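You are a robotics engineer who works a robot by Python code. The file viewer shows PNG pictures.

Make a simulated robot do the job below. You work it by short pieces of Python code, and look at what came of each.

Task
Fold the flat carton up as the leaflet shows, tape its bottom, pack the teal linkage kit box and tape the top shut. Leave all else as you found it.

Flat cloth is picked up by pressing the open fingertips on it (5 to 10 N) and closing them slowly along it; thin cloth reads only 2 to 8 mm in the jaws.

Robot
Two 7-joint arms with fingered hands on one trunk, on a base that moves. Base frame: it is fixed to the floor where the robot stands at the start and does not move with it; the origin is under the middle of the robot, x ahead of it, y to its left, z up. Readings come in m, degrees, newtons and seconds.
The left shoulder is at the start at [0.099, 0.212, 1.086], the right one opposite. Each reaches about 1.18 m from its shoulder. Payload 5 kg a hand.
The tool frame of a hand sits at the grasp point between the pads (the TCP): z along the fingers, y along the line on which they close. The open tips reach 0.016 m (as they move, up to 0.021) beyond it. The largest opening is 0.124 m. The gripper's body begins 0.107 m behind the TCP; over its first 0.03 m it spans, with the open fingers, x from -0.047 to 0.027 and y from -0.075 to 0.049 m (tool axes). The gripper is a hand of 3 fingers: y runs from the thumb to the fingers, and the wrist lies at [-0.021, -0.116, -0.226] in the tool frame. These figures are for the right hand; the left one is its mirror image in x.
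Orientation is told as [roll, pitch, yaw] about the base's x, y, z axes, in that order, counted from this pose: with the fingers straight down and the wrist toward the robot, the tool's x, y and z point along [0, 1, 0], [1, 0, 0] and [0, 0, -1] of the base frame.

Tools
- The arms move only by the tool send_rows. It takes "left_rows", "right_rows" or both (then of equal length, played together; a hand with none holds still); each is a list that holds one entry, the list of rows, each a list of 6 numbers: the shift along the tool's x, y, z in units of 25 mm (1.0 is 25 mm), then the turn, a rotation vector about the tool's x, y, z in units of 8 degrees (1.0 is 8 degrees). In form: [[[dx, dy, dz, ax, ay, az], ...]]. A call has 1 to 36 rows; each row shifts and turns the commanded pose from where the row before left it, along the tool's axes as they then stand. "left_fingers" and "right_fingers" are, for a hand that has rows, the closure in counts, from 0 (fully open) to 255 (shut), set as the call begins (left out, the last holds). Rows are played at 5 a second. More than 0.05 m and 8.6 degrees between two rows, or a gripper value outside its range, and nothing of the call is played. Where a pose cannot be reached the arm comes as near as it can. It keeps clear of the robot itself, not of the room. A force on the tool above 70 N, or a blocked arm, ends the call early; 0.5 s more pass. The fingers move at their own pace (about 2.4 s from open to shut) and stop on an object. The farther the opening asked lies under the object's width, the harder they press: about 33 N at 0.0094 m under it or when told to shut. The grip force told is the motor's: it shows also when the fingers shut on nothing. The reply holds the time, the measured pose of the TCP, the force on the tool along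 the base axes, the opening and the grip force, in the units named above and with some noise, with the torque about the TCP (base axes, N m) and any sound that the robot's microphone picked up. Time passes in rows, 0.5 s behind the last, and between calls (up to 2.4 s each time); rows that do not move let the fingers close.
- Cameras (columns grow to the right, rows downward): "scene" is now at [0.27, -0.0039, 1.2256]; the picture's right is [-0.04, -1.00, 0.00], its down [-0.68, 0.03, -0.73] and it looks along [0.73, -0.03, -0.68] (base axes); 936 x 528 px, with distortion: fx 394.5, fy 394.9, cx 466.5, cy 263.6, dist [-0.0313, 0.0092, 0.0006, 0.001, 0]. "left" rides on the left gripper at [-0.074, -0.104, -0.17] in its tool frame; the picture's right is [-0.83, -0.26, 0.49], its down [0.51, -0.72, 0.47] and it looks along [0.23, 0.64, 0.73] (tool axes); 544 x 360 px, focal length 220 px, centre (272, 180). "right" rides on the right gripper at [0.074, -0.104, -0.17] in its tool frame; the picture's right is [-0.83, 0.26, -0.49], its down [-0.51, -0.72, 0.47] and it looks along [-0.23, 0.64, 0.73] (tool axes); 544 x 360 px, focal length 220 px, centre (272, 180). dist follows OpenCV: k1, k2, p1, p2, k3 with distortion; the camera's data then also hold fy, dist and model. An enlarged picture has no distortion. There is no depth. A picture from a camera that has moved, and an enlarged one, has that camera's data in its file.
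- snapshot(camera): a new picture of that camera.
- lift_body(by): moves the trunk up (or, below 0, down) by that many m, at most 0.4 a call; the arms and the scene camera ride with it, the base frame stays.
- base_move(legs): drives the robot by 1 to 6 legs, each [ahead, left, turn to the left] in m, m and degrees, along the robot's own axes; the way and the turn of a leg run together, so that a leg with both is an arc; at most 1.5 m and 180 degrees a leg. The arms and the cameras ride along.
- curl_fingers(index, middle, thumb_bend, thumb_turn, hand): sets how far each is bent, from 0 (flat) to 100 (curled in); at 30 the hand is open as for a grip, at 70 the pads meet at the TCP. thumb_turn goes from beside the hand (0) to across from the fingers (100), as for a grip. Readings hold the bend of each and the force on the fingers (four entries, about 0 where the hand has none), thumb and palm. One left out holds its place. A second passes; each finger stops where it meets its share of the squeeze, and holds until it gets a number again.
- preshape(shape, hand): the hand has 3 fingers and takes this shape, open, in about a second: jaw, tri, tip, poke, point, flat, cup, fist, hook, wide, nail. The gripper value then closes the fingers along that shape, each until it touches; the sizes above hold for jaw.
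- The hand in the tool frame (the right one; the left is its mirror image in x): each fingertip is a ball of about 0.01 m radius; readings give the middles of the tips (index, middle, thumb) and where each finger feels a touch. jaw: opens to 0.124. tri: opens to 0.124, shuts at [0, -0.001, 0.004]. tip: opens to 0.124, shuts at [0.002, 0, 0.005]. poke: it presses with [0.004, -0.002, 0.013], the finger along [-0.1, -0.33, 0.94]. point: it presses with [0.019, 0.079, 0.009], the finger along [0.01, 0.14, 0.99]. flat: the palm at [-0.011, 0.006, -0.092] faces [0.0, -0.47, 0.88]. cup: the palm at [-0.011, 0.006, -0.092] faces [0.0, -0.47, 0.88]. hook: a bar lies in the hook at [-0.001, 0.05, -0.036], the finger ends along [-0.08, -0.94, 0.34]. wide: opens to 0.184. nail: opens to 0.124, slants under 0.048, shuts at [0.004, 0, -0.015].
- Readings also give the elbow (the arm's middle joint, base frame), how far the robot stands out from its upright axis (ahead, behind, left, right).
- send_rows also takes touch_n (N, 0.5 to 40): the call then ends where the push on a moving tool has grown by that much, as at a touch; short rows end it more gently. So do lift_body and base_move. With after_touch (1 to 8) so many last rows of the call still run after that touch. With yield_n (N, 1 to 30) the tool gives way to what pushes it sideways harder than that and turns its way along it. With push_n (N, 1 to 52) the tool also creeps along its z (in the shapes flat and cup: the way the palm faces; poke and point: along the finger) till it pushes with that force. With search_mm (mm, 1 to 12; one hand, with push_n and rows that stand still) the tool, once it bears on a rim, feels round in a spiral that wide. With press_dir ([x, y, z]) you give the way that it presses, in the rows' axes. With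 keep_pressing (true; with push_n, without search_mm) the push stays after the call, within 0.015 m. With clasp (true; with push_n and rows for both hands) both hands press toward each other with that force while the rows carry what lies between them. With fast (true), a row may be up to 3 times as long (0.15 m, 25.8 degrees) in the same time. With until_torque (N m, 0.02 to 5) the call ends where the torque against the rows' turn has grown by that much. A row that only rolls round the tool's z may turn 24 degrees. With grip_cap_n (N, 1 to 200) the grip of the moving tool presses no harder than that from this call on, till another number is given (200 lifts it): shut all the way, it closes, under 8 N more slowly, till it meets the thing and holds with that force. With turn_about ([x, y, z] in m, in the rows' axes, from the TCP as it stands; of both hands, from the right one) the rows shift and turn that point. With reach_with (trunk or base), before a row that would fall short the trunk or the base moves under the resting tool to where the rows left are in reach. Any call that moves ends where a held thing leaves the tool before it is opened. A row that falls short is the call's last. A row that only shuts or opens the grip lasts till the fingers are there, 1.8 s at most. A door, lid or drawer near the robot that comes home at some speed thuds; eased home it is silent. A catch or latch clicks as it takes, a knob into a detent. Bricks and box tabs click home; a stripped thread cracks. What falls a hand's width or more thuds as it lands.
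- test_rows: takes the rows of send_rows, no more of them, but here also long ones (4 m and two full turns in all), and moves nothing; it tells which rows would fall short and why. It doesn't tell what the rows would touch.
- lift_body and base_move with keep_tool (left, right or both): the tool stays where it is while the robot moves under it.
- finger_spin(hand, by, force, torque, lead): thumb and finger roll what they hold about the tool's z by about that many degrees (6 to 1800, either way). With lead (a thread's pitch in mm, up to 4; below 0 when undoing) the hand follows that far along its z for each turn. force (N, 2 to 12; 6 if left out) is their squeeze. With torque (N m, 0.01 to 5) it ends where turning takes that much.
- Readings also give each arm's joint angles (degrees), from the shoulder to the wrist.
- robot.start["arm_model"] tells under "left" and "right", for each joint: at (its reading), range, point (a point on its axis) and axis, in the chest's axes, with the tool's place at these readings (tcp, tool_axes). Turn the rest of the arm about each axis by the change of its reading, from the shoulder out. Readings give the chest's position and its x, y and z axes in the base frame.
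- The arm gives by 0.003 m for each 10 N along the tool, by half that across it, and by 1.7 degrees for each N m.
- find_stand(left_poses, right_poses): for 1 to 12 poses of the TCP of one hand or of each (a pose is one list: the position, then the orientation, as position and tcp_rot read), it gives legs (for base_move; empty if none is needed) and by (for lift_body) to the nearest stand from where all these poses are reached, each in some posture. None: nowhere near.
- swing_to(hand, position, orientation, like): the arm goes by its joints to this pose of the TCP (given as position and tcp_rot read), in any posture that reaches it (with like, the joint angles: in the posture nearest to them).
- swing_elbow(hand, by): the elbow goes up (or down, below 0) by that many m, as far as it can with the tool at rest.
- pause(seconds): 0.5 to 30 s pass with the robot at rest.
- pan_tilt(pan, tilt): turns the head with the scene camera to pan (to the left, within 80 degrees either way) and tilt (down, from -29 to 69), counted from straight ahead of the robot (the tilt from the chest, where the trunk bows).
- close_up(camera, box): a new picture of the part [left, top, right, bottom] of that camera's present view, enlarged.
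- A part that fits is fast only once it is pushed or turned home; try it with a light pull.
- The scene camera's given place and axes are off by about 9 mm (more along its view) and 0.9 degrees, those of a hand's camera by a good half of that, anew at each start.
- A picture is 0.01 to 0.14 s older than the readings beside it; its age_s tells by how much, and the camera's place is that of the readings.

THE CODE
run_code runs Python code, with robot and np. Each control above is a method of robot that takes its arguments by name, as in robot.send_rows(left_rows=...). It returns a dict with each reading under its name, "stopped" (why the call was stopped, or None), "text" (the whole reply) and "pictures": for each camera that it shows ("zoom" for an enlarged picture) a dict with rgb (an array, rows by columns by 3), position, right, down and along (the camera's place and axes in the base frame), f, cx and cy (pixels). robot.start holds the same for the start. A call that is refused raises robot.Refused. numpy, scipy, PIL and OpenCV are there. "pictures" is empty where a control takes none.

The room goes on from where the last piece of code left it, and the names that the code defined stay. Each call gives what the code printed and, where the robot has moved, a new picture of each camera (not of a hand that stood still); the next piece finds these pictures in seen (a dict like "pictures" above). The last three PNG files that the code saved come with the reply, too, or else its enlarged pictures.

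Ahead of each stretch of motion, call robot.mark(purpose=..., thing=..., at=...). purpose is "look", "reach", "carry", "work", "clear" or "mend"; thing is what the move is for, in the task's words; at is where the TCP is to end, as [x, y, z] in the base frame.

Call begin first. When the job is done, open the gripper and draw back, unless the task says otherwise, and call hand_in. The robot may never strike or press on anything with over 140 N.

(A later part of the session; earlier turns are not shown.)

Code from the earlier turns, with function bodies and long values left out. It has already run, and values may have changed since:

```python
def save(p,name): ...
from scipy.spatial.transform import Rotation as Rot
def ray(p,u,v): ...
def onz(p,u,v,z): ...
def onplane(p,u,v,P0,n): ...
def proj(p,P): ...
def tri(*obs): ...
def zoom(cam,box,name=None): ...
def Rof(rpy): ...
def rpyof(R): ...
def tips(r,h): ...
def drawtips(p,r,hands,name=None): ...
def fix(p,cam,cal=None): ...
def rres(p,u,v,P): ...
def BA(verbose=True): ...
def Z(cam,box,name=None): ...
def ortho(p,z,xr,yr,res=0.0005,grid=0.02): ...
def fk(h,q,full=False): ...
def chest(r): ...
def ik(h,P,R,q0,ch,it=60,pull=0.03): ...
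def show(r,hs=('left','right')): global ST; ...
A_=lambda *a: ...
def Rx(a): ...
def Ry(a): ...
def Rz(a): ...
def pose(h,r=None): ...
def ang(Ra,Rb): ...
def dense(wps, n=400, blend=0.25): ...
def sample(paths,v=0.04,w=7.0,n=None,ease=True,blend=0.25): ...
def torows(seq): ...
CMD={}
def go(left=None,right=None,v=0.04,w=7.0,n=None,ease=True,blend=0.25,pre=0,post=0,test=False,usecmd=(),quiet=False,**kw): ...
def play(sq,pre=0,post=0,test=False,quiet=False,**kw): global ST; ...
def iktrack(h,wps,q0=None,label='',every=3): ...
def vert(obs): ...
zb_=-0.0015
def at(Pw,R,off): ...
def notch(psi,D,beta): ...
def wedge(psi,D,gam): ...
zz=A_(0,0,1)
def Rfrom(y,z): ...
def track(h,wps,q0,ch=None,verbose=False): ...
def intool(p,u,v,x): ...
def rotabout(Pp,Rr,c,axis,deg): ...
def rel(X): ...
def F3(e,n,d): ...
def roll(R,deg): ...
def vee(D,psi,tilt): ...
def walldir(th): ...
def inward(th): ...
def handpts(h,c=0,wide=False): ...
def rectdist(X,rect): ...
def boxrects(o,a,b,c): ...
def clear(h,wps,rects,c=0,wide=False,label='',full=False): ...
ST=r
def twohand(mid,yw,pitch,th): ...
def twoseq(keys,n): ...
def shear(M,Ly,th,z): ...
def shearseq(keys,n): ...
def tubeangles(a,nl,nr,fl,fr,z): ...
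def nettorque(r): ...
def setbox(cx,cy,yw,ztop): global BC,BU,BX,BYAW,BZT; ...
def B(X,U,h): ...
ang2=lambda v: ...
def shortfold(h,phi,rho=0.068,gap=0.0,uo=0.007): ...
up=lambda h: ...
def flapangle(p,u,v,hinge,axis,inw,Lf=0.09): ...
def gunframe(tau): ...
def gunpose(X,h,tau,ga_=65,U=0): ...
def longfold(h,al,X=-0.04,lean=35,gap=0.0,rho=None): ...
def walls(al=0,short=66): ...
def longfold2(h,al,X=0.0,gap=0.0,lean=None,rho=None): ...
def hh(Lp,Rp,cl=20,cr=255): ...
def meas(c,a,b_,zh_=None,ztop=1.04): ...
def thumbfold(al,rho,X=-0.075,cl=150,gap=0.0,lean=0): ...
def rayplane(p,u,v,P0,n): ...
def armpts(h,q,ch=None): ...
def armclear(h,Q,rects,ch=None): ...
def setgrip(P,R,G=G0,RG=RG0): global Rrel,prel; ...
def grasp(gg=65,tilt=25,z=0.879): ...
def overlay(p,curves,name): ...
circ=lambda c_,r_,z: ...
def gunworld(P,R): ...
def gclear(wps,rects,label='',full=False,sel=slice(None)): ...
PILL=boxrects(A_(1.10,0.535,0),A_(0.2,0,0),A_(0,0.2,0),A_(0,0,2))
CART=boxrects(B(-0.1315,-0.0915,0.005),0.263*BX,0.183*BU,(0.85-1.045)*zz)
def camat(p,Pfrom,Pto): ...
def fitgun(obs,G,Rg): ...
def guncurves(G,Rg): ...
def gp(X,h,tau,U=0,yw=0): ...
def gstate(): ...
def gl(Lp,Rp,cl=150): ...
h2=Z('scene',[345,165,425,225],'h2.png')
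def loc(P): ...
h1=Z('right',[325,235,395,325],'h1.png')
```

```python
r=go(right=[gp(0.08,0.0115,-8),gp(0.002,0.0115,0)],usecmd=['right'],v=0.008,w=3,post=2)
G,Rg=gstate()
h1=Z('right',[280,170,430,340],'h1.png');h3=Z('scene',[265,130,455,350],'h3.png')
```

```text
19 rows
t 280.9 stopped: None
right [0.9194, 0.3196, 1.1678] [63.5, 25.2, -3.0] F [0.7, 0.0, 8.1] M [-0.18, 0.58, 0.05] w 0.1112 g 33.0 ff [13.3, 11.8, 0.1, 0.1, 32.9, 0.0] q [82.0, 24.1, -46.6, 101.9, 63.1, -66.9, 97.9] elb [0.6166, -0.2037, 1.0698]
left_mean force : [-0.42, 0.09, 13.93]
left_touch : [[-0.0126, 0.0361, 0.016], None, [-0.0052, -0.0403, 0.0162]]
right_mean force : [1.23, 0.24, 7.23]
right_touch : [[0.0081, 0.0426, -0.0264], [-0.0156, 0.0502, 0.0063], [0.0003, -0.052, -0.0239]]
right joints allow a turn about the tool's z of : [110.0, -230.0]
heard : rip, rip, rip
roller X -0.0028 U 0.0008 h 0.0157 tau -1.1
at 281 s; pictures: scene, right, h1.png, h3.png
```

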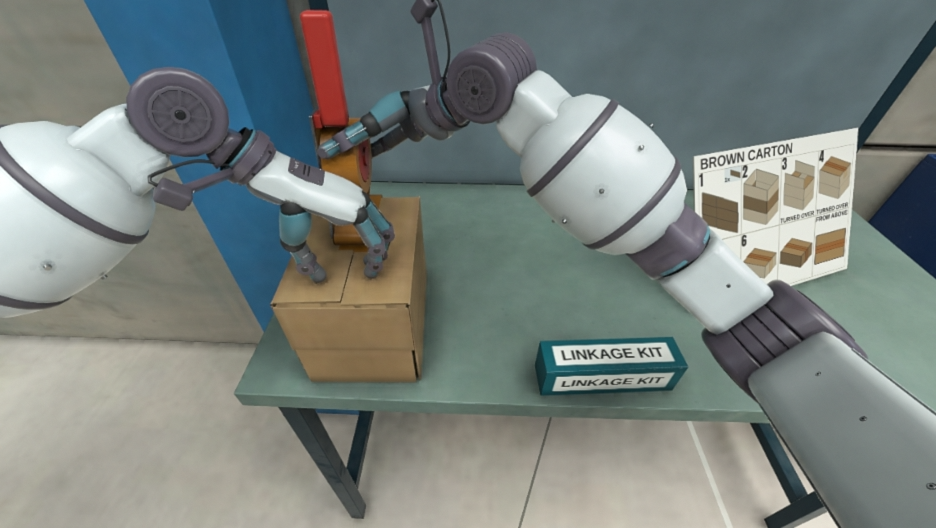

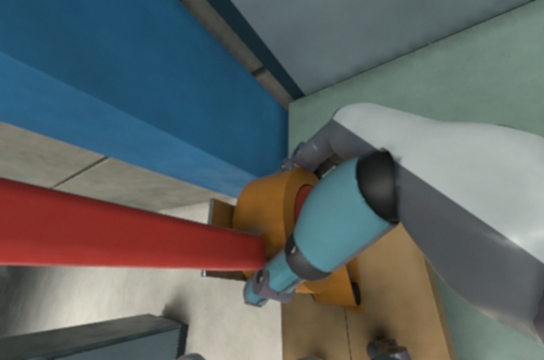

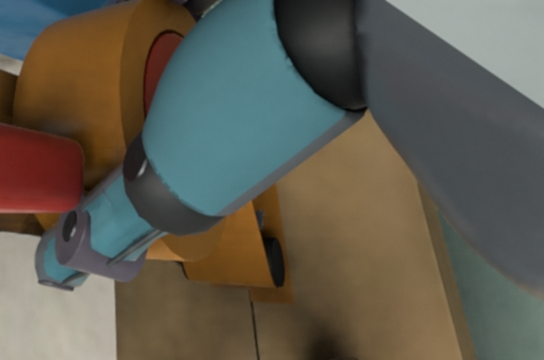

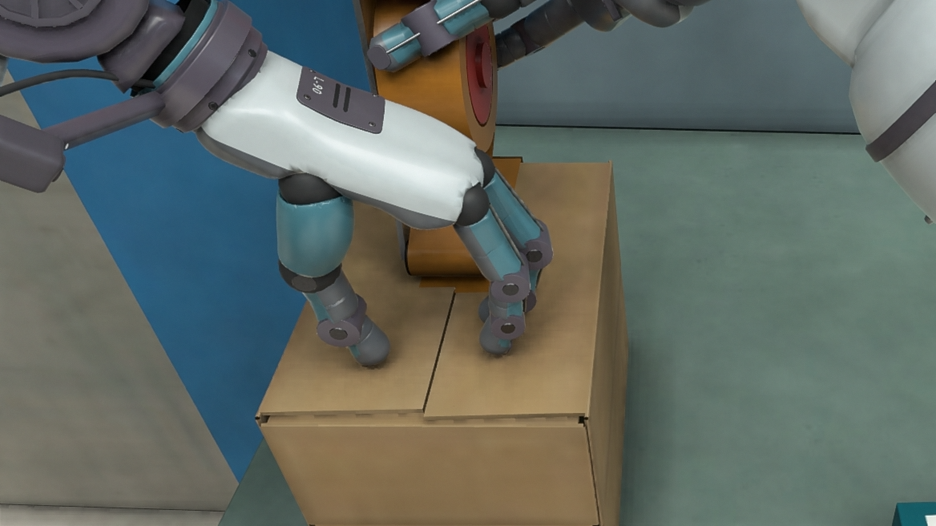

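```python
h1=Z('scene',[290,0,400,160]);overlay(h1,guncurves(G,Rg),'h1.png')
h2=Z('right',[170,170,390,340]);overlay(h2,guncurves(G,Rg),'h2.png')
h3=Z('scene',[310,200,400,270]);overlay(h3,guncurves(G,Rg),'h3.png')
```

```text
at 281 s; pictures: h1.png, h2.png, h3.png
```

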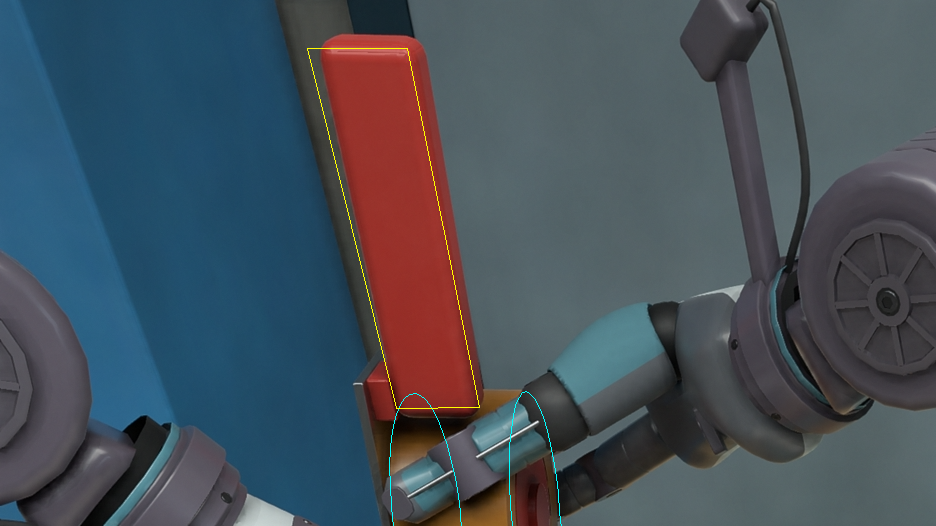

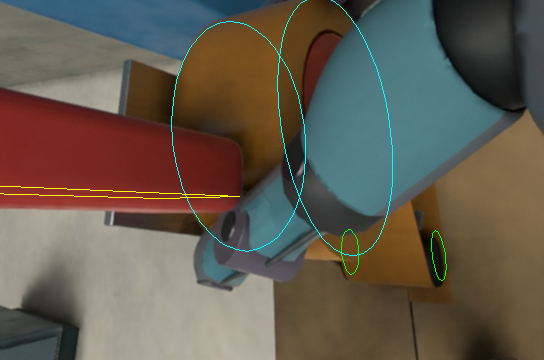

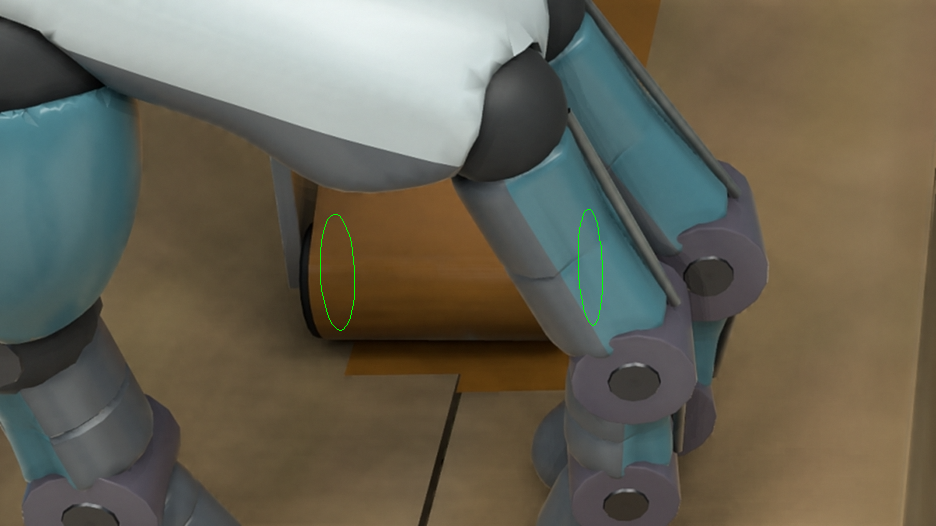

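```python
Pl,Rl=pose('left');RL=Rof([0,0,-86])
s1=sample({'left':[CMD['left'],(B(-0.088,0.03,0.05),Rl),(B(-0.08,0.125,0.055),RL)]},n=7)['left']
s2=sample({'left':[s1[-1],(B(-0.02,0.14,0.055),RL),(B(0.06,0.12,0.055),RL),(B(0.07,0.01,0.045),RL),(B(0.07,0,0.0125),RL)],
           'right':[CMD['right'],gp(-0.02,0.0125,3,U=-0.003),gp(-0.12,0.0125,24,U=-0.004)]},n=17)
sL=s1+s2['left'][1:];sR=[CMD['right']]*len(s1)+s2['right'][1:]
print([int(1000*gl(a,b_)) for a,b_ in zip(sL,sR)]);print([int(1000*hh(a,b_,cl=150,cr=20)[0]) for a,b_ in zip(sL,sR)])
Q=track('left',[sL[0],s1[-1],(B(0.06,0.12,0.055),RL),sL[-1]],ST['left_joint angles']);print(min(armclear('left',Q,PILL)))
Q=track('right',[sR[0],sR[-1],gp(-0.149,0,48),gp(-0.149,-0.06,55),gp(-0.149,-0.06,30)],ST['right_joint angles'])
play({'left':sL,'right':sR},test=True)
```

```text
[35, 38, 36, 35, 37, 36, 42, 47, 42, 37, 40, 43, 41, 42, 37, 36, 38, 42, 47, 57, 68, 80, 81, 77, 76]
[31, 31, 31, 32, 41, 56, 67, 73, 69, 65, 65, 65, 72, 61, 50, 44, 35, 27, 26, 27, 35, 44, 55, 64, 69]
left err 0.000 margin [ 73.  64.  83.  29.  55.  32. 120.] q0 [ 86.  53. -56. 115.  95. -73. -24.] qN [ 96.  41. -64.  86. 102. -77. -46.] elb [0.5  0.76 1.16] [0.59 0.68 1.19]
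(104, 5)
right err 0.008 margin [ 86.  47.  97.   0. 100.  50.  65.] q0 [ 84.  26. -50. 102.  64. -64.  99.] qN [ 50.  24. -41. 138.  22. -63.  91.] elb [ 0.62 -0.21  1.08] [ 0.44 -0.21  0.9 ]
24 rows: every row is in reach
left fingertips at the last pose, as now bent (base frame): [[0.921, 0.28, 1.045], [0.945, 0.28, 1.045], [0.924, 0.35, 1.046]]
right fingertips at the last pose, as now bent (base frame): [[0.804, 0.325, 1.186], [0.804, 0.313, 1.164], [0.685, 0.324, 1.18]]
at 281 s; pictures: scene
```

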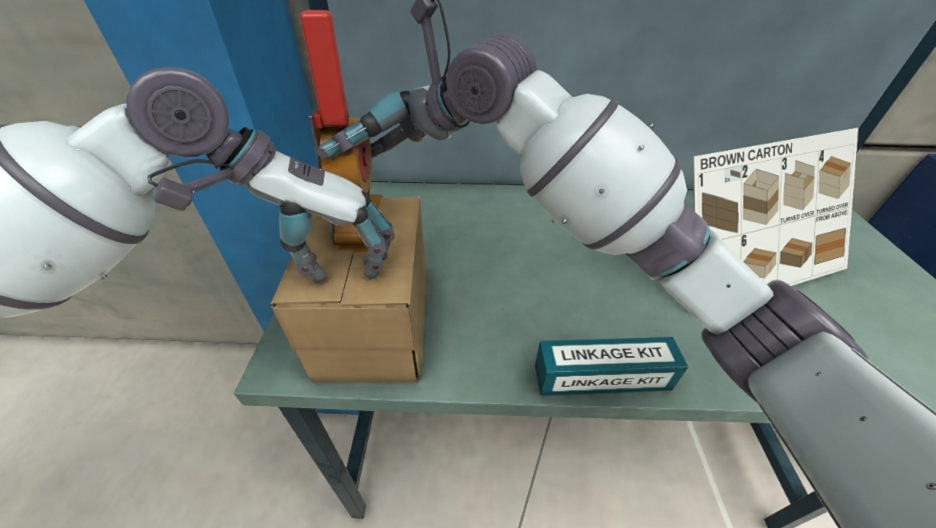

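```python
robot.mark(purpose='work',thing='tape the carton bottom',at=sR[-1][0].round(3).tolist())
r=play({'left':s1},quiet=True);show(r)
h3=Z('scene',[265,130,455,350],'h3.png')
```

```text
t 282.9 stopped: None
left [0.7777, 0.4405, 1.0922] [0.2, -0.3, -85.9] F [0.0, 0.4, 0.0] M [0.0, -0.03, -0.01] w 0.0522 g 0.0 ff [0.0, 0.0, 0.0, 0.0, 0.1, 0.1] q [77.9, 59.3, -40.1, 108.8, 104.7, -85.4, -42.1] elb [0.4525, 0.7934, 1.1553]
right [0.9199, 0.3199, 1.1678] [63.5, 25.6, -3.0] F [1.0, 0.9, 7.9] M [-0.18, 0.75, 0.01] w 0.1112 g 32.5 ff [8.3, 13.0, 0.0, 0.0, 31.8, 0.0] q [82.1, 24.0, -46.6, 101.8, 63.3, -67.1, 98.1] elb [0.6166, -0.2037, 1.0698]
right_touch : [[0.0056, 0.0499, 0.0079], [-0.0166, 0.0506, 0.0051], [-0.0019, -0.0506, -0.0226]]
left joints allow a turn about the tool's z of : [140.0, -190.0]
at 283 s; pictures: scene, left, h3.png
```

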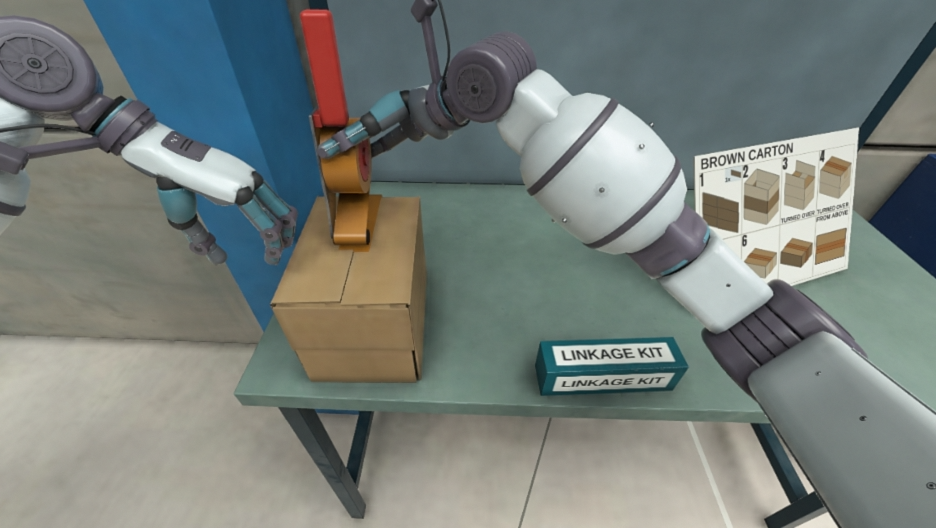

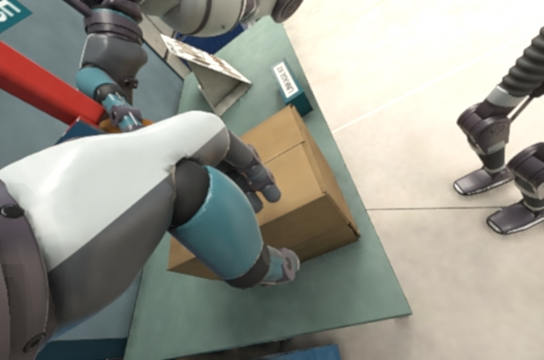

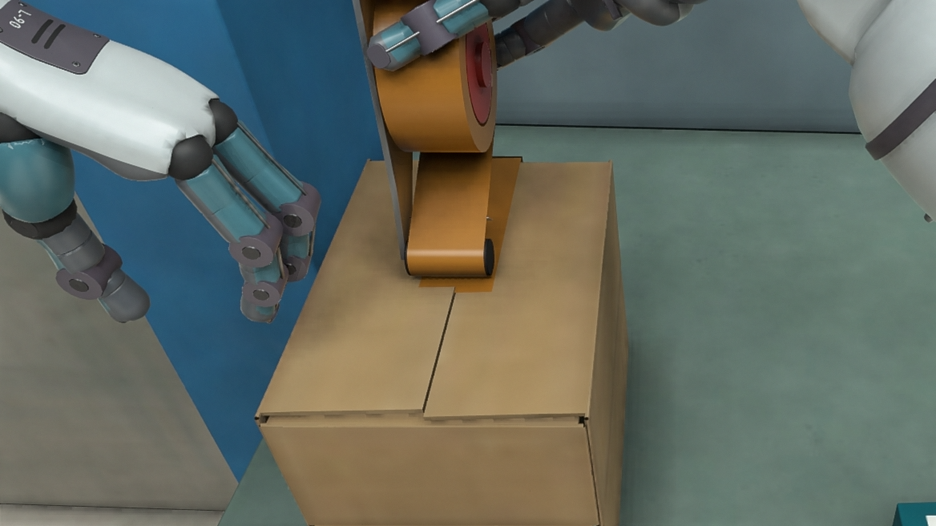

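```python
s2=sample({'left':[s1[-1],(B(-0.02,0.14,0.055),RL),(B(0.06,0.12,0.055),RL),(B(0.07,0.01,0.045),RL),(B(0.07,0,0.0125),RL)],
           'right':[CMD['right'],gp(-0.02,0.013,3,U=-0.003),gp(-0.119,0.0135,24,U=-0.004)]},n=17)
r=play(s2,post=2)
G,Rg=gstate()
h3=Z('scene',[265,130,455,350]);overlay(h3,guncurves(G,Rg),'h3.png')
h2=Z('right',[170,170,390,340]);overlay(h2,guncurves(G,Rg),'h2.png')
```

```text
19 rows
t 287.2 stopped: None
left [0.9259, 0.3151, 1.0598] [0.3, 0.3, -85.7] F [0.7, 2.7, 20.6] M [0.6, 0.14, 0.06] w 0.0516 g 0.1 ff [3.3, 0.1, 0.1, 0.1, 16.7, 0.0] q [87.3, 36.6, -48.7, 86.2, 92.7, -86.1, -44.0] elb [0.5911, 0.6573, 1.1312]
right [0.747, 0.3157, 1.1863] [64.5, -0.1, -2.7] F [2.7, -1.1, 11.3] M [-0.3, 0.06, -0.01] w 0.1122 g 32.8 ff [18.9, 11.5, 0.1, 0.0, 31.1, 0.0] q [71.6, 31.1, -48.3, 134.0, 34.6, -65.2, 107.0] elb [0.5551, -0.2546, 1.024]
left_mean force : [1.25, 1.6, 19.83]
left_touch : [[-0.014, 0.0363, 0.0158], None, [-0.005, -0.0419, 0.0153]]
right_mean force : [1.15, -0.74, 11.65]
right_touch : [[0.0079, 0.0437, -0.0307], [-0.0154, 0.0521, 0.0065], [0.0004, -0.0509, -0.0237]]
left joints allow a turn about the tool's z of : [130.0, -100.0]
right joints allow a turn about the tool's z of : [80.0, -360.0]
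heard : rip, rip, rip
roller X -0.1210 U -0.0048 h 0.0172 tau 24.3
at 287 s; pictures: scene, right, left, h3.png, h2.png
```

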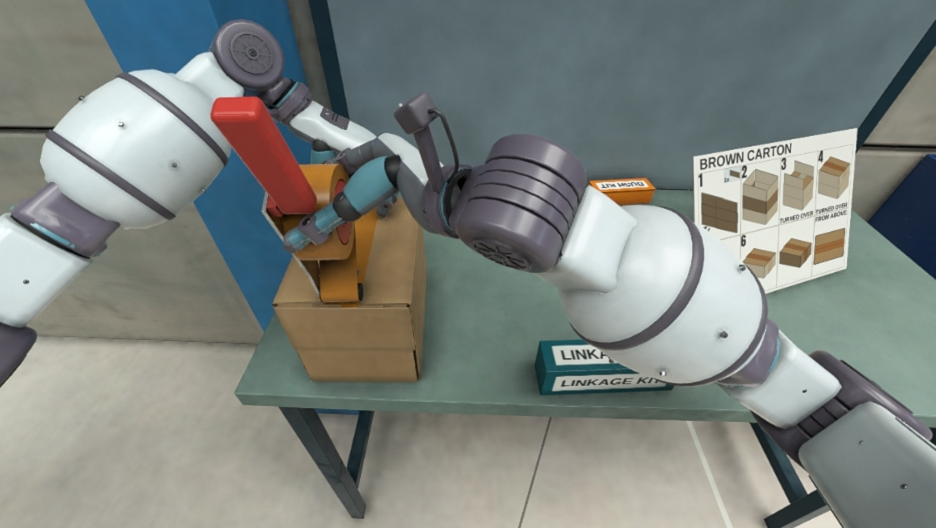

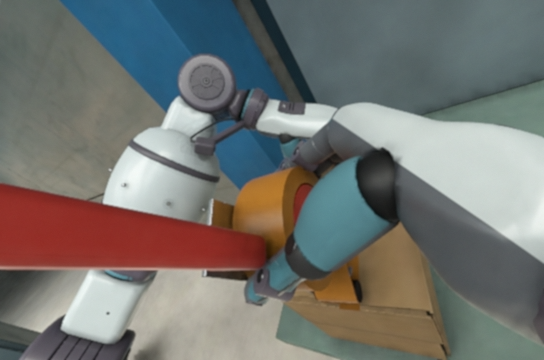

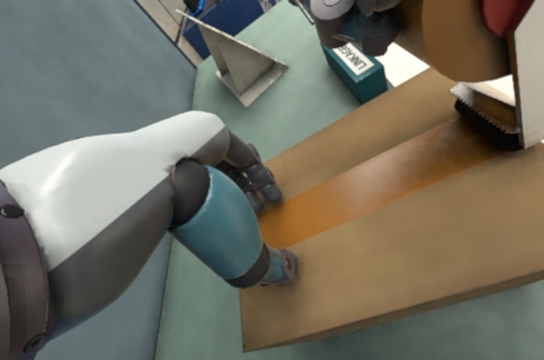

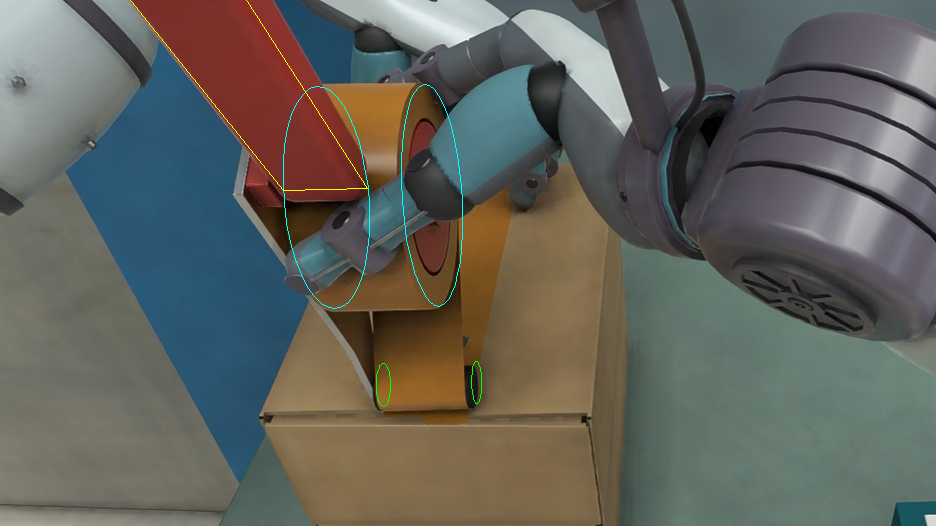

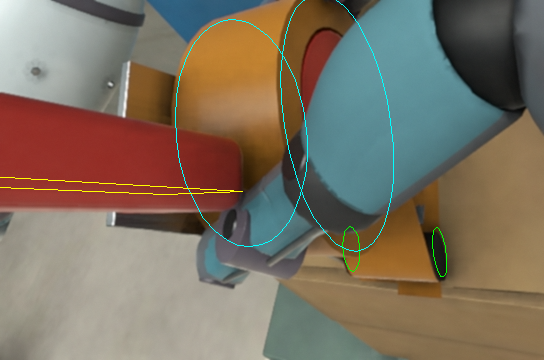

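```python
cp,cR=chest(ST);print(ST['trunk travel left (down, up)'],cp)
NW=[pose('right'),gp(-0.149,0,45,U=-0.003),gp(-0.149,-0.06,52,U=-0.003),gp(-0.149,-0.06,30,U=-0.003),gp(-0.19,-0.04,25,U=-0.003)]
for d in (A_(0,0,0),A_(0,0,0.085),A_(-0.06,0,0),A_(-0.09,0,0)):
    print(d);Q=track('right',NW,ST['right_joint angles'],ch=(cp+d,cR));print('   max q4',Q[:,3].max().round(0))
lz=Z('left',[400,40,544,180],'lz.png')
```

```text
[-0.474, 0.09] [0.1999 0.1808 1.2914]
[0. 0. 0.]
right err 0.005 margin [103.  46. 100.   0. 129.  44.  70.] q0 [ 67.  28. -44. 134.  35. -68. 102.] qN [ 51.  23. -41. 142.  25. -71.  95.] elb [ 0.54 -0.23  0.99] [ 0.45 -0.2   0.9 ]
   max q4 144.0
[0.    0.    0.085]
right err 0.000 margin [ 95.  48. 102.   4. 135.  55.  75.] q0 [ 57.  28. -44. 132.  29. -60.  97.] qN [ 40.  25. -41. 138.  20. -60.  89.] elb [ 0.48 -0.24  1.02] [ 0.37 -0.21  0.95]
   max q4 140.0
[-0.06  0.    0.  ]
right err 0.000 margin [100.  47. 102.   7. 126.  49.  73.] q0 [ 70.  28. -44. 126.  38. -63.  99.] qN [ 55.  24. -40. 135.  29. -66.  94.] elb [ 0.5  -0.23  1.01] [ 0.42 -0.2   0.92]
   max q4 137.0
[-0.09  0.    0.  ]
right err 0.000 margin [ 98.  47. 103.  11. 124.  51.  75.] q0 [ 72.  28. -44. 122.  40. -60.  97.] qN [ 57.  24. -40. 131.  31. -64.  93.] elb [ 0.47 -0.23  1.02] [ 0.4  -0.21  0.93]
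   max q4 133.0
at 287 s; pictures: lz.png
```

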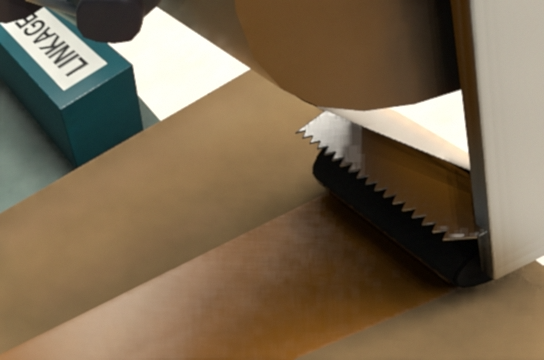

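```python
for px,n in (((297,131),0.025),((446,238),-0.024)):
    X=rayplane(lz,*px,G+Rg[:,2]*n+A_(0,0,zb_),Rg[:,2])-A_(0,0,zb_);print((Rg.T@(X-G)).round(4))
X=rayplane(lz,474,270,G+Rg[:,2]*-0.026+A_(0,0,zb_),Rg[:,2])-A_(0,0,zb_);print('roller end',(Rg.T@(X-G)).round(4))
robot.mark(purpose='work',thing='tape the carton bottom',at=pose('right')[0].round(3).tolist())
r=robot.base_move(legs=[[-0.08,0,0]],keep_tool='both');ST=r;show(r);print(r['robot x, y, heading'],r['text'][:300])
G,Rg=gstate()
```

```text
[-0.0103  0.0214  0.025 ]
[-0.0084  0.0173 -0.024 ]
roller end [ 0.0056  0.0005 -0.026 ]
t 290.0 stopped: None
left [0.9264, 0.3147, 1.0603] [0.3, 0.0, -85.8] F [-0.3, 0.6, 18.9] M [0.2, 0.19, 0.0] w 0.0496 g 0.0 ff [7.5, 0.1, 0.0, 0.0, 11.2, 0.1] q [92.9, 29.3, -50.4, 68.4, 92.1, -87.4, -53.3] elb [0.5538, 0.6016, 1.1561]
right [0.7473, 0.3156, 1.1861] [64.3, 0.3, -2.5] F [0.9, -0.3, 10.0] M [-0.14, 0.12, -0.02] w 0.1104 g 32.7 ff [21.8, 9.1, 0.0, 0.0, 33.1, 0.1] q [75.0, 30.3, -48.4, 122.9, 40.2, -58.7, 100.8] elb [0.4934, -0.2507, 1.04]
left_touch : [[-0.0142, 0.0368, 0.0157], None, [-0.0045, -0.0406, 0.016]]
right_touch : [[0.008, 0.0423, -0.0269], [-0.0159, 0.0495, 0.0058], [-0.0002, -0.0534, -0.0241]]
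[0.0789, 0.182, 0.2] time_s: 290.0
left_position: [0.9264, 0.3147, 1.0603]
left_tcp_rot: [0.3, 0.0, -85.8]
left_force: [-0.3, 0.6, 18.9]
left_moment: [0.2, 0.19, 0.0]
left_grip_width: 0.0496
left_grasp_force: 0.0
left_shape: jaw
left_bend: [53.0, 54.0, 55.0, 100.0]
left_finger forces: [7.5, 0.1, 0.0, 0.0, 11.2, 0.1]
lef
roller X -0.1216 U -0.0053 h 0.0171 tau 23.9
at 290 s; pictures: scene
```

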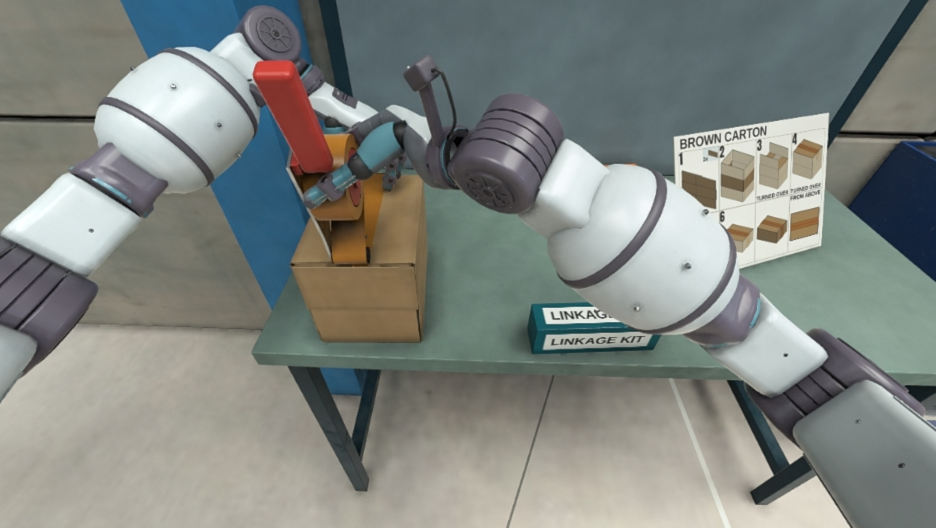

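```python
e=Z('scene',[280,220,440,350],'e.png')
W=[gp(-0.132,0.016,32,U=-0.003),gp(-0.142,0.011,38,U=-0.003,yw=-1),gp(-0.146,0.001,43,U=-0.003,yw=-2),gp(-0.1455,-0.014,47,U=-0.003,yw=-2)]
robot.mark(purpose='work',thing='tape the carton bottom',at=W[-1][0].round(3).tolist())
r=go(right=W,usecmd=['right'],v=0.007,w=3,post=2,blend=0.3)
G,Rg=gstate()
h2=Z('right',[280,220,420,340],'h2.png');h3=Z('scene',[260,160,450,350],'h3.png')
```

```text
18 rows
t 294.5 stopped: None
right [0.6703, 0.3183, 1.1534] [65.1, -22.3, -4.5] F [0.3, 0.6, -3.9] M [0.0, -0.06, 0.0] w 0.1106 g 33.2 ff [18.4, 9.1, 0.0, 0.0, 33.6, 0.0] q [60.4, 31.5, -50.9, 135.2, 8.2, -50.6, 99.2] elb [0.4158, -0.2549, 0.9615]
left_mean force : [0.71, -0.12, 3.69]
left_touch : [[-0.0138, 0.0372, 0.0161], None, [-0.0053, -0.0413, 0.0166]]
right_mean force : [-0.19, 0.05, -4.22]
right_touch : [[0.0075, 0.0422, -0.027], [-0.0166, 0.0486, 0.006], [0.0004, -0.0532, -0.0249]]
right joints allow a turn about the tool's z of : [100.0, -330.0]
roller X -0.1483 U -0.0046 h -0.0102 tau 46.5
at 295 s; pictures: scene, right, e.png, h2.png, h3.png
```

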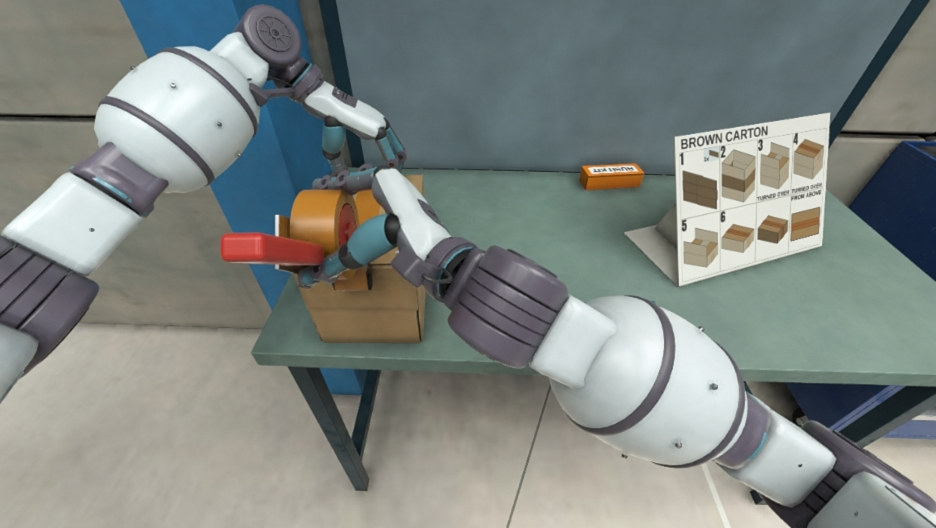

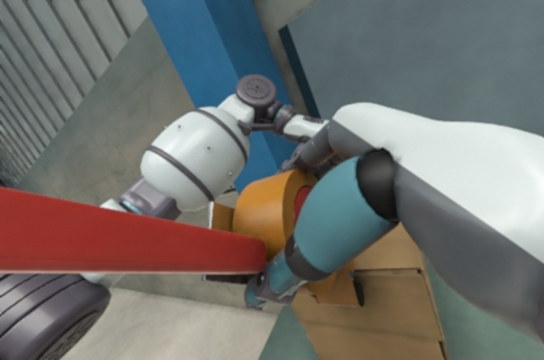

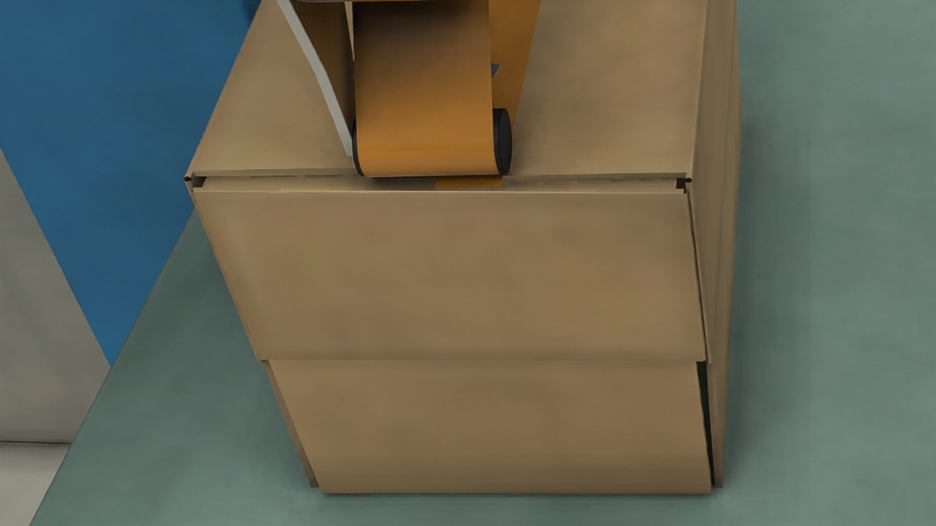

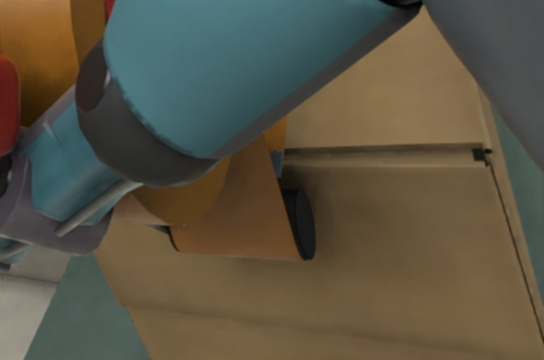

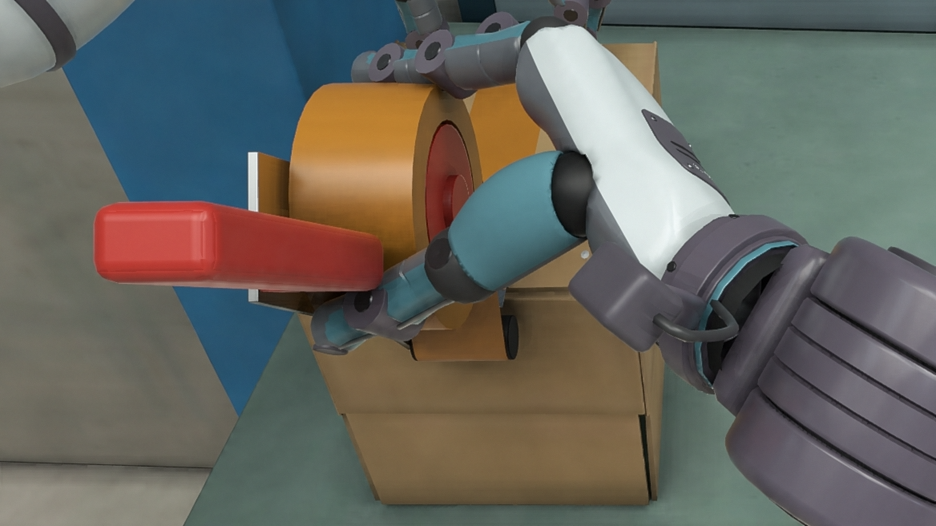

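```python
for px in ((194,193),(688,194),(440,193)): print(loc(onz(e,*px,1.0405+zb_)))
print(loc(onz(e,320,493,0.85+zb_)),loc(onz(e,710,493,0.85+zb_)))
print(loc(onz(h3,383,504,0.85+zb_)),loc(onz(h3,648,504,0.85+zb_)))
X,er=tri((h3,511,337),(h2,305,226));print(loc(X-A_(0,0,zb_)),er)
print(CMD['left'][0],pose('left')[0])
```

```text
[-0.1357  0.0858 -0.001 ]
[-0.1414 -0.0949 -0.001 ]
[-0.1383 -0.004  -0.001 ]
[-0.1306  0.0866 -0.1915] [-0.1361 -0.0888 -0.1915]
[-0.1305  0.0858 -0.1915] [-0.1359 -0.0884 -0.1915]
[-0.1325 -0.0237 -0.0357] [0.0015, 0.0015]
[0.9272 0.3127 1.0525] [0.9284 0.315  1.0594]
at 295 s; pictures: none, as the robot has not moved
```

```python
Pl,Rl=CMD['left'];Pr,Rr_=CMD['right']
r=go(left=[(Pl+A_(0,0,-0.006),Rl)],right=[(Pr+0.006*BX,Rr_)],usecmd=['left','right'],n=3,post=2)
G,Rg=gstate()
h2=Z('right',[280,220,420,340],'h2.png')
```

```text
5 rows
t 296.0 stopped: None
left [0.9277, 0.313, 1.0605] [0.2, -0.2, -85.9] F [2.4, -0.6, 14.0] M [0.06, 0.1, 0.0] w 0.0515 g 0.1 ff [7.3, 0.1, 0.0, 0.0, 7.1, 0.0] q [92.7, 29.2, -50.2, 68.2, 92.1, -87.4, -53.5] elb [0.5506, 0.6001, 1.1544]
right [0.674, 0.3183, 1.1529] [65.4, -22.4, -4.5] F [-2.4, -1.2, -4.3] M [-0.03, 0.19, -0.06] w 0.1103 g 32.7 ff [16.9, 8.4, 0.0, 0.1, 33.8, 0.1] q [60.6, 31.4, -50.8, 134.5, 8.5, -50.1, 98.9] elb [0.4152, -0.2564, 0.9641]
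left_mean force : [1.22, 0.17, 14.89]
left_touch : [[-0.0134, 0.0371, 0.0162], None, [-0.004, -0.0425, 0.016]]
right_mean force : [-1.1, 0.03, -4.25]
right_touch : [[0.0067, 0.0422, -0.0269], [-0.0158, 0.0498, 0.0059], [0.001, -0.0532, -0.0235]]
left joints allow a turn about the tool's z of : [100.0, -110.0]
right joints allow a turn about the tool's z of : [100.0, -330.0]
roller X -0.1444 U -0.0039 h -0.0106 tau 46.6
at 296 s; pictures: scene, right, h2.png
```

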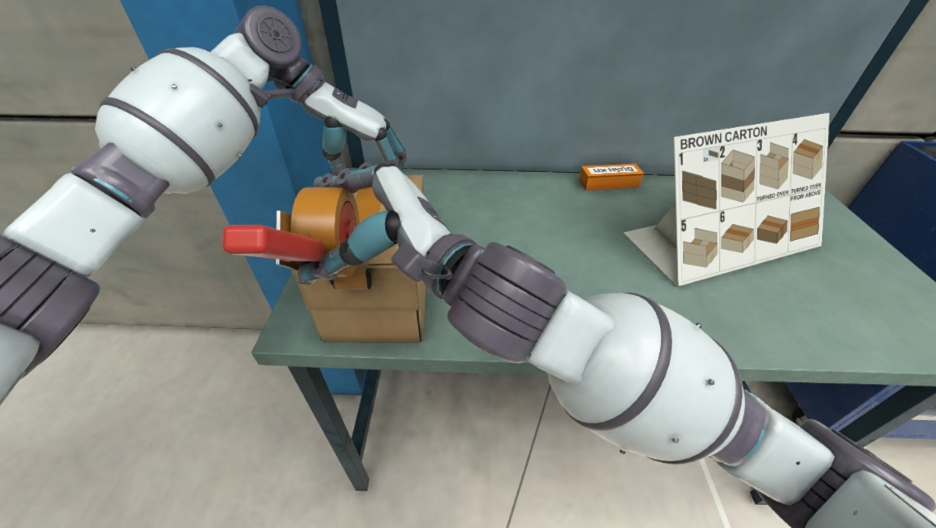

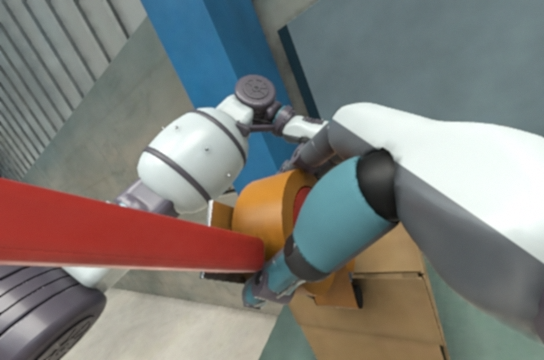

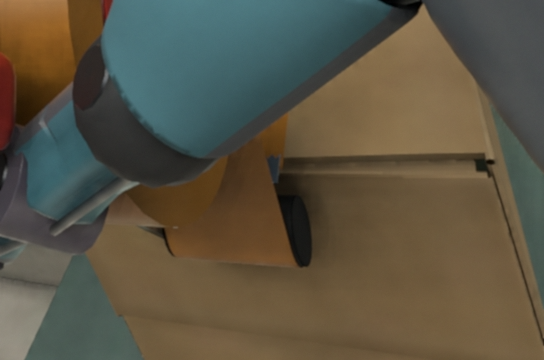

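```python
Pl,Rl=CMD['left'];Pr,Rr_=CMD['right']
r=go(left=[(Pl+A_(-0.001,0,-0.002),Rl)],right=[(Pr+0.005*BX+0.002*zz,Rr_)],usecmd=['left','right'],n=2,post=2)
G,Rg=gstate()
h2=Z('right',[280,220,420,340],'h2.png')
```

```text
4 rows
t 297.4 stopped: None
left [0.9275, 0.3128, 1.0607] [0.3, -0.1, -86.0] F [2.3, 0.6, 17.4] M [-0.14, 0.11, -0.14] w 0.0502 g 0.0 ff [11.4, 0.0, 0.0, 0.0, 6.8, 0.0] q [92.7, 29.1, -50.2, 68.2, 92.0, -87.4, -53.6] elb [0.5542, 0.602, 1.1567]
right [0.6792, 0.3181, 1.1556] [65.2, -22.2, -4.6] F [-2.4, -0.4, -4.0] M [0.0, 0.27, -0.01] w 0.1111 g 33.1 ff [11.0, 10.4, 0.0, 0.0, 29.5, 0.0] q [61.1, 31.3, -50.6, 134.0, 9.2, -50.0, 98.8] elb [0.4223, -0.2556, 0.9661]
left_mean force : [2.9, 0.18, 18.49]
left_touch : [[-0.0128, 0.0361, 0.0165], None, [-0.0039, -0.0415, 0.0167]]
right_mean force : [-2.31, -0.16, -4.15]
right_touch : [[0.0061, 0.0423, -0.015], [-0.0157, 0.0503, 0.0059], [-0.0015, -0.0532, -0.0046]]
left joints allow a turn about the tool's z of : [110.0, -100.0]
right joints allow a turn about the tool's z of : [100.0, -330.0]
heard : rip
roller X -0.1396 U -0.0046 h -0.0081 tau 46.4
at 297 s; pictures: scene, right, h2.png
```

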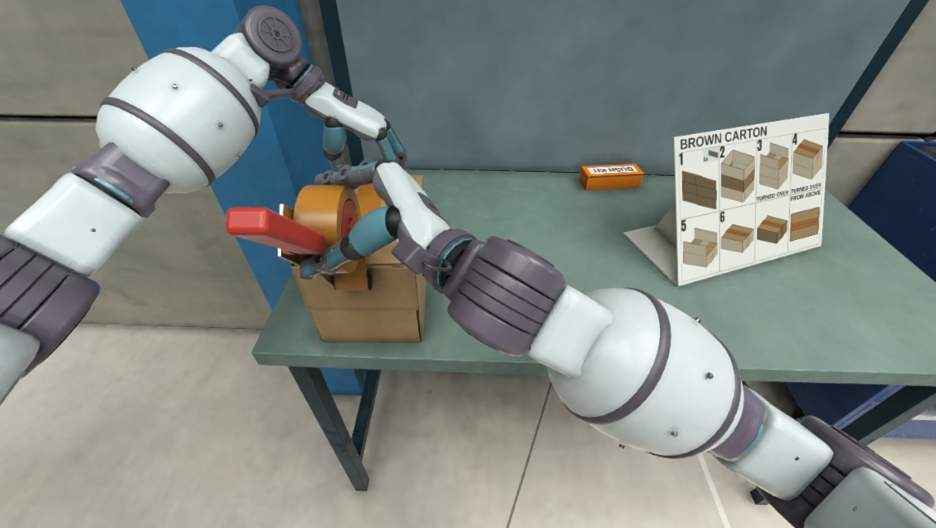

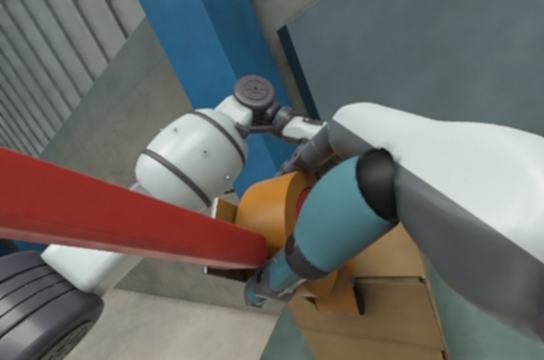

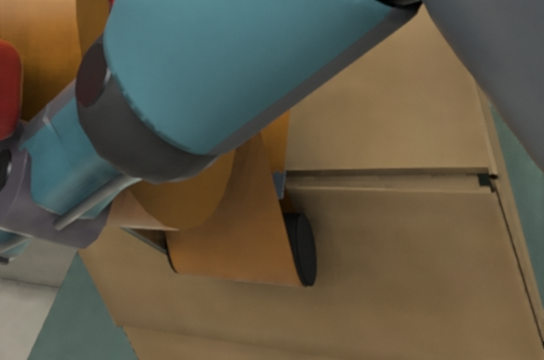

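```python
h3=Z('scene',[210,170,400,310]);overlay(h3,guncurves(G,Rg),'h3.png')
h1=Z('right',[170,170,390,340]);overlay(h1,guncurves(G,Rg),'h1.png')
lz=Z('left',[330,0,544,200]);overlay(lz,guncurves(G,Rg),'lz.png')
```

```text
at 297 s; pictures: h3.png, h1.png, lz.png
```

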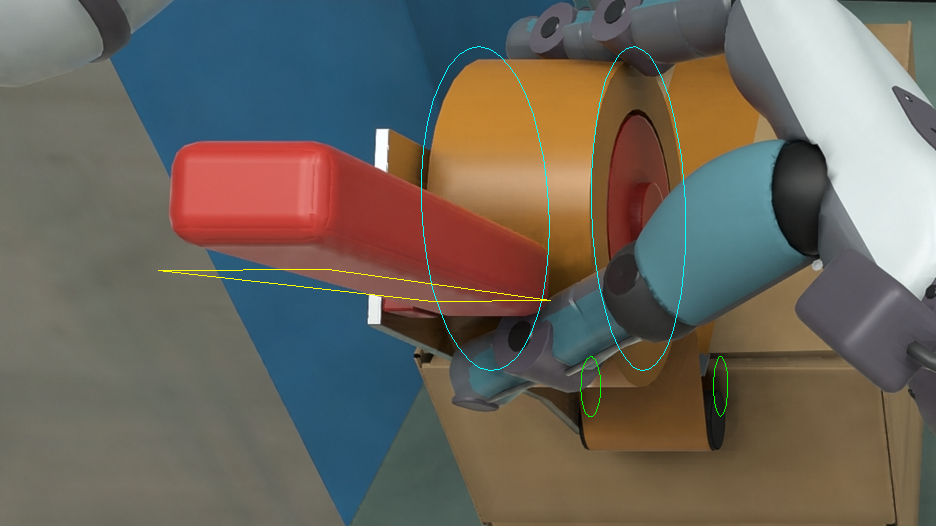

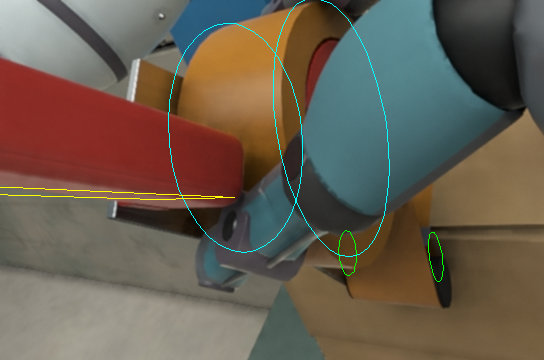

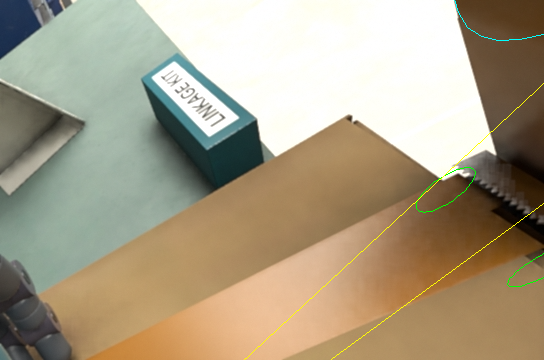

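```python
obs=[(h3,(717,417),(0,0,0.026)),(h1,(443,282),(0,0,0.026)),(h3,(374,324),(-0.176,0.016,-0.0275)),(h1,(110,218),(-0.176,0.016,-0.0275)),(h3,(382,129),(-0.177,0.073,-0.0275)),(h1,(137,60),(-0.177,0.073,-0.0275)),(h3,(249,188),(-0.293,0.036,0))]
G1,Rg1=fitgun(obs,G,Rg);print(loc(G1),np.degrees(np.arctan2(Rg1[:,1]@zz,Rg1[:,1]@BX)))
overlay(h3,guncurves(G1,Rg1),'h3.png')
X=rayplane(lz,453,166,G1+Rg1[:,2]*0.025+A_(0,0,zb_),Rg1[:,2])-A_(0,0,zb_);print('blade',loc(X),(Rg1.T@(X-G1)).round(4))
```

```text
resid mm [1.3 2.3 1.1 2.1 2.7 1.  2.3] shift [-0.0089 -0.     -0.0054] rot [ 1.7  3.5 -2.5]
[-0.1486 -0.0047 -0.0135] 42.889938720432795
blade [-0.141  -0.0307  0.0073] [-0.0092  0.0215  0.025 ]
at 297 s; pictures: h3.png
```

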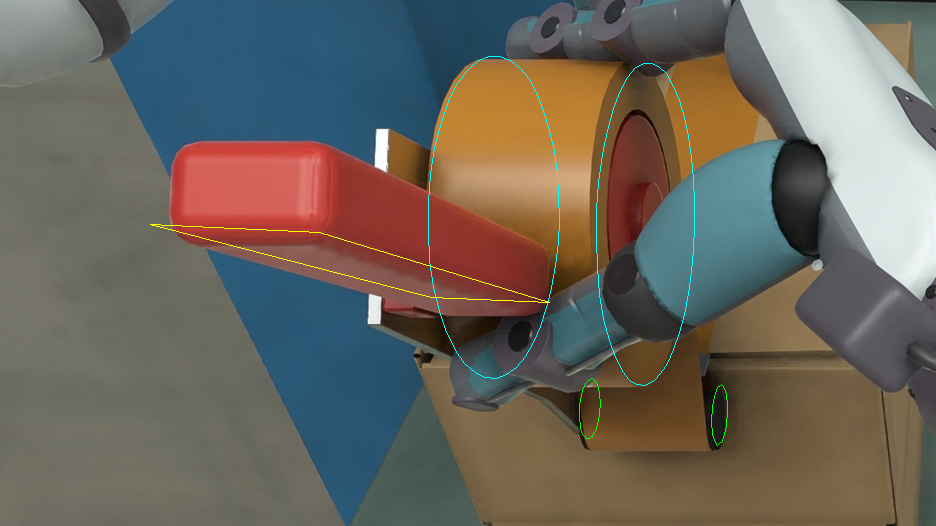

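```python
setgrip(*pose('right'),G=G1+A_(-0.001,0,-0.001),RG=Rg1)
def aboutroller(base,dX,dh,dtau,dU=0):
    P,R=base;G_,_=gunworld(P,R);Rr=Rot.from_rotvec(-np.radians(dtau)*BU).as_matrix()
    return (G_+dX*BX+dh*zz+dU*BU+Rr@(P-G_),Rr@R)
base=CMD['right']
W=[aboutroller(base,0.002,-0.008,5,0.001),aboutroller(base,0.006,-0.044,14,0.002)]
Gx,Rgx=gunworld(*W[-1]);print(np.degrees(np.arctan2(Rgx[:,1]@zz,Rgx[:,1]@BX)))
Q=track('right',[base]+W,ST['right_joint angles']);gclear([base]+W,CART,sel=slice(3,27))
robot.mark(purpose='work',thing='tape the carton bottom',at=W[-1][0].round(3).tolist())
r=go(right=W,usecmd=['right'],v=0.008,w=3,post=2)
G,Rg=gstate()
h2=Z('right',[280,220,420,340],'h2.png');h3=Z('scene',[210,190,420,350]);overlay(h3,guncurves(G,Rg),'h3.png')
```

```text
57.518360945894116
right err 0.000 margin [107.  49. 102.  10. 152.  65.  82.] q0 [ 55.  27. -45. 133.  12. -50.  90.] qN [ 41.  26. -44. 132.  -3. -32.  82.] elb [ 0.39 -0.22  0.93] [ 0.3  -0.22  0.87]
 min mm 18 at pt 0 step 5/6
12 rows
t 300.0 stopped: None
right [0.6529, 0.3189, 1.1011] [66.2, -35.3, -5.0] F [-6.9, -0.3, -4.0] M [0.03, 0.75, -0.07] w 0.1107 g 33.1 ff [8.9, 9.0, 0.0, 0.0, 29.9, 0.0] q [48.8, 31.5, -51.2, 133.0, -10.8, -35.4, 96.5] elb [0.3463, -0.2599, 0.9128]
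left_mean force : [4.56, 0.36, 16.54]
left_touch : [[-0.0147, 0.0371, 0.0158], None, [-0.0063, -0.0411, 0.0163]]
right_mean force : [-6.66, 0.42, -3.43]
right_touch : [[0.0077, 0.0428, -0.0116], [-0.0158, 0.0493, 0.006], [-0.0005, -0.0554, -0.0036]]
right joints allow a turn about the tool's z of : [120.0, -290.0]
heard : rip
roller X -0.1471 U -0.0043 h -0.0591 tau 56.0
at 300 s; pictures: scene, right, h2.png, h3.png
```

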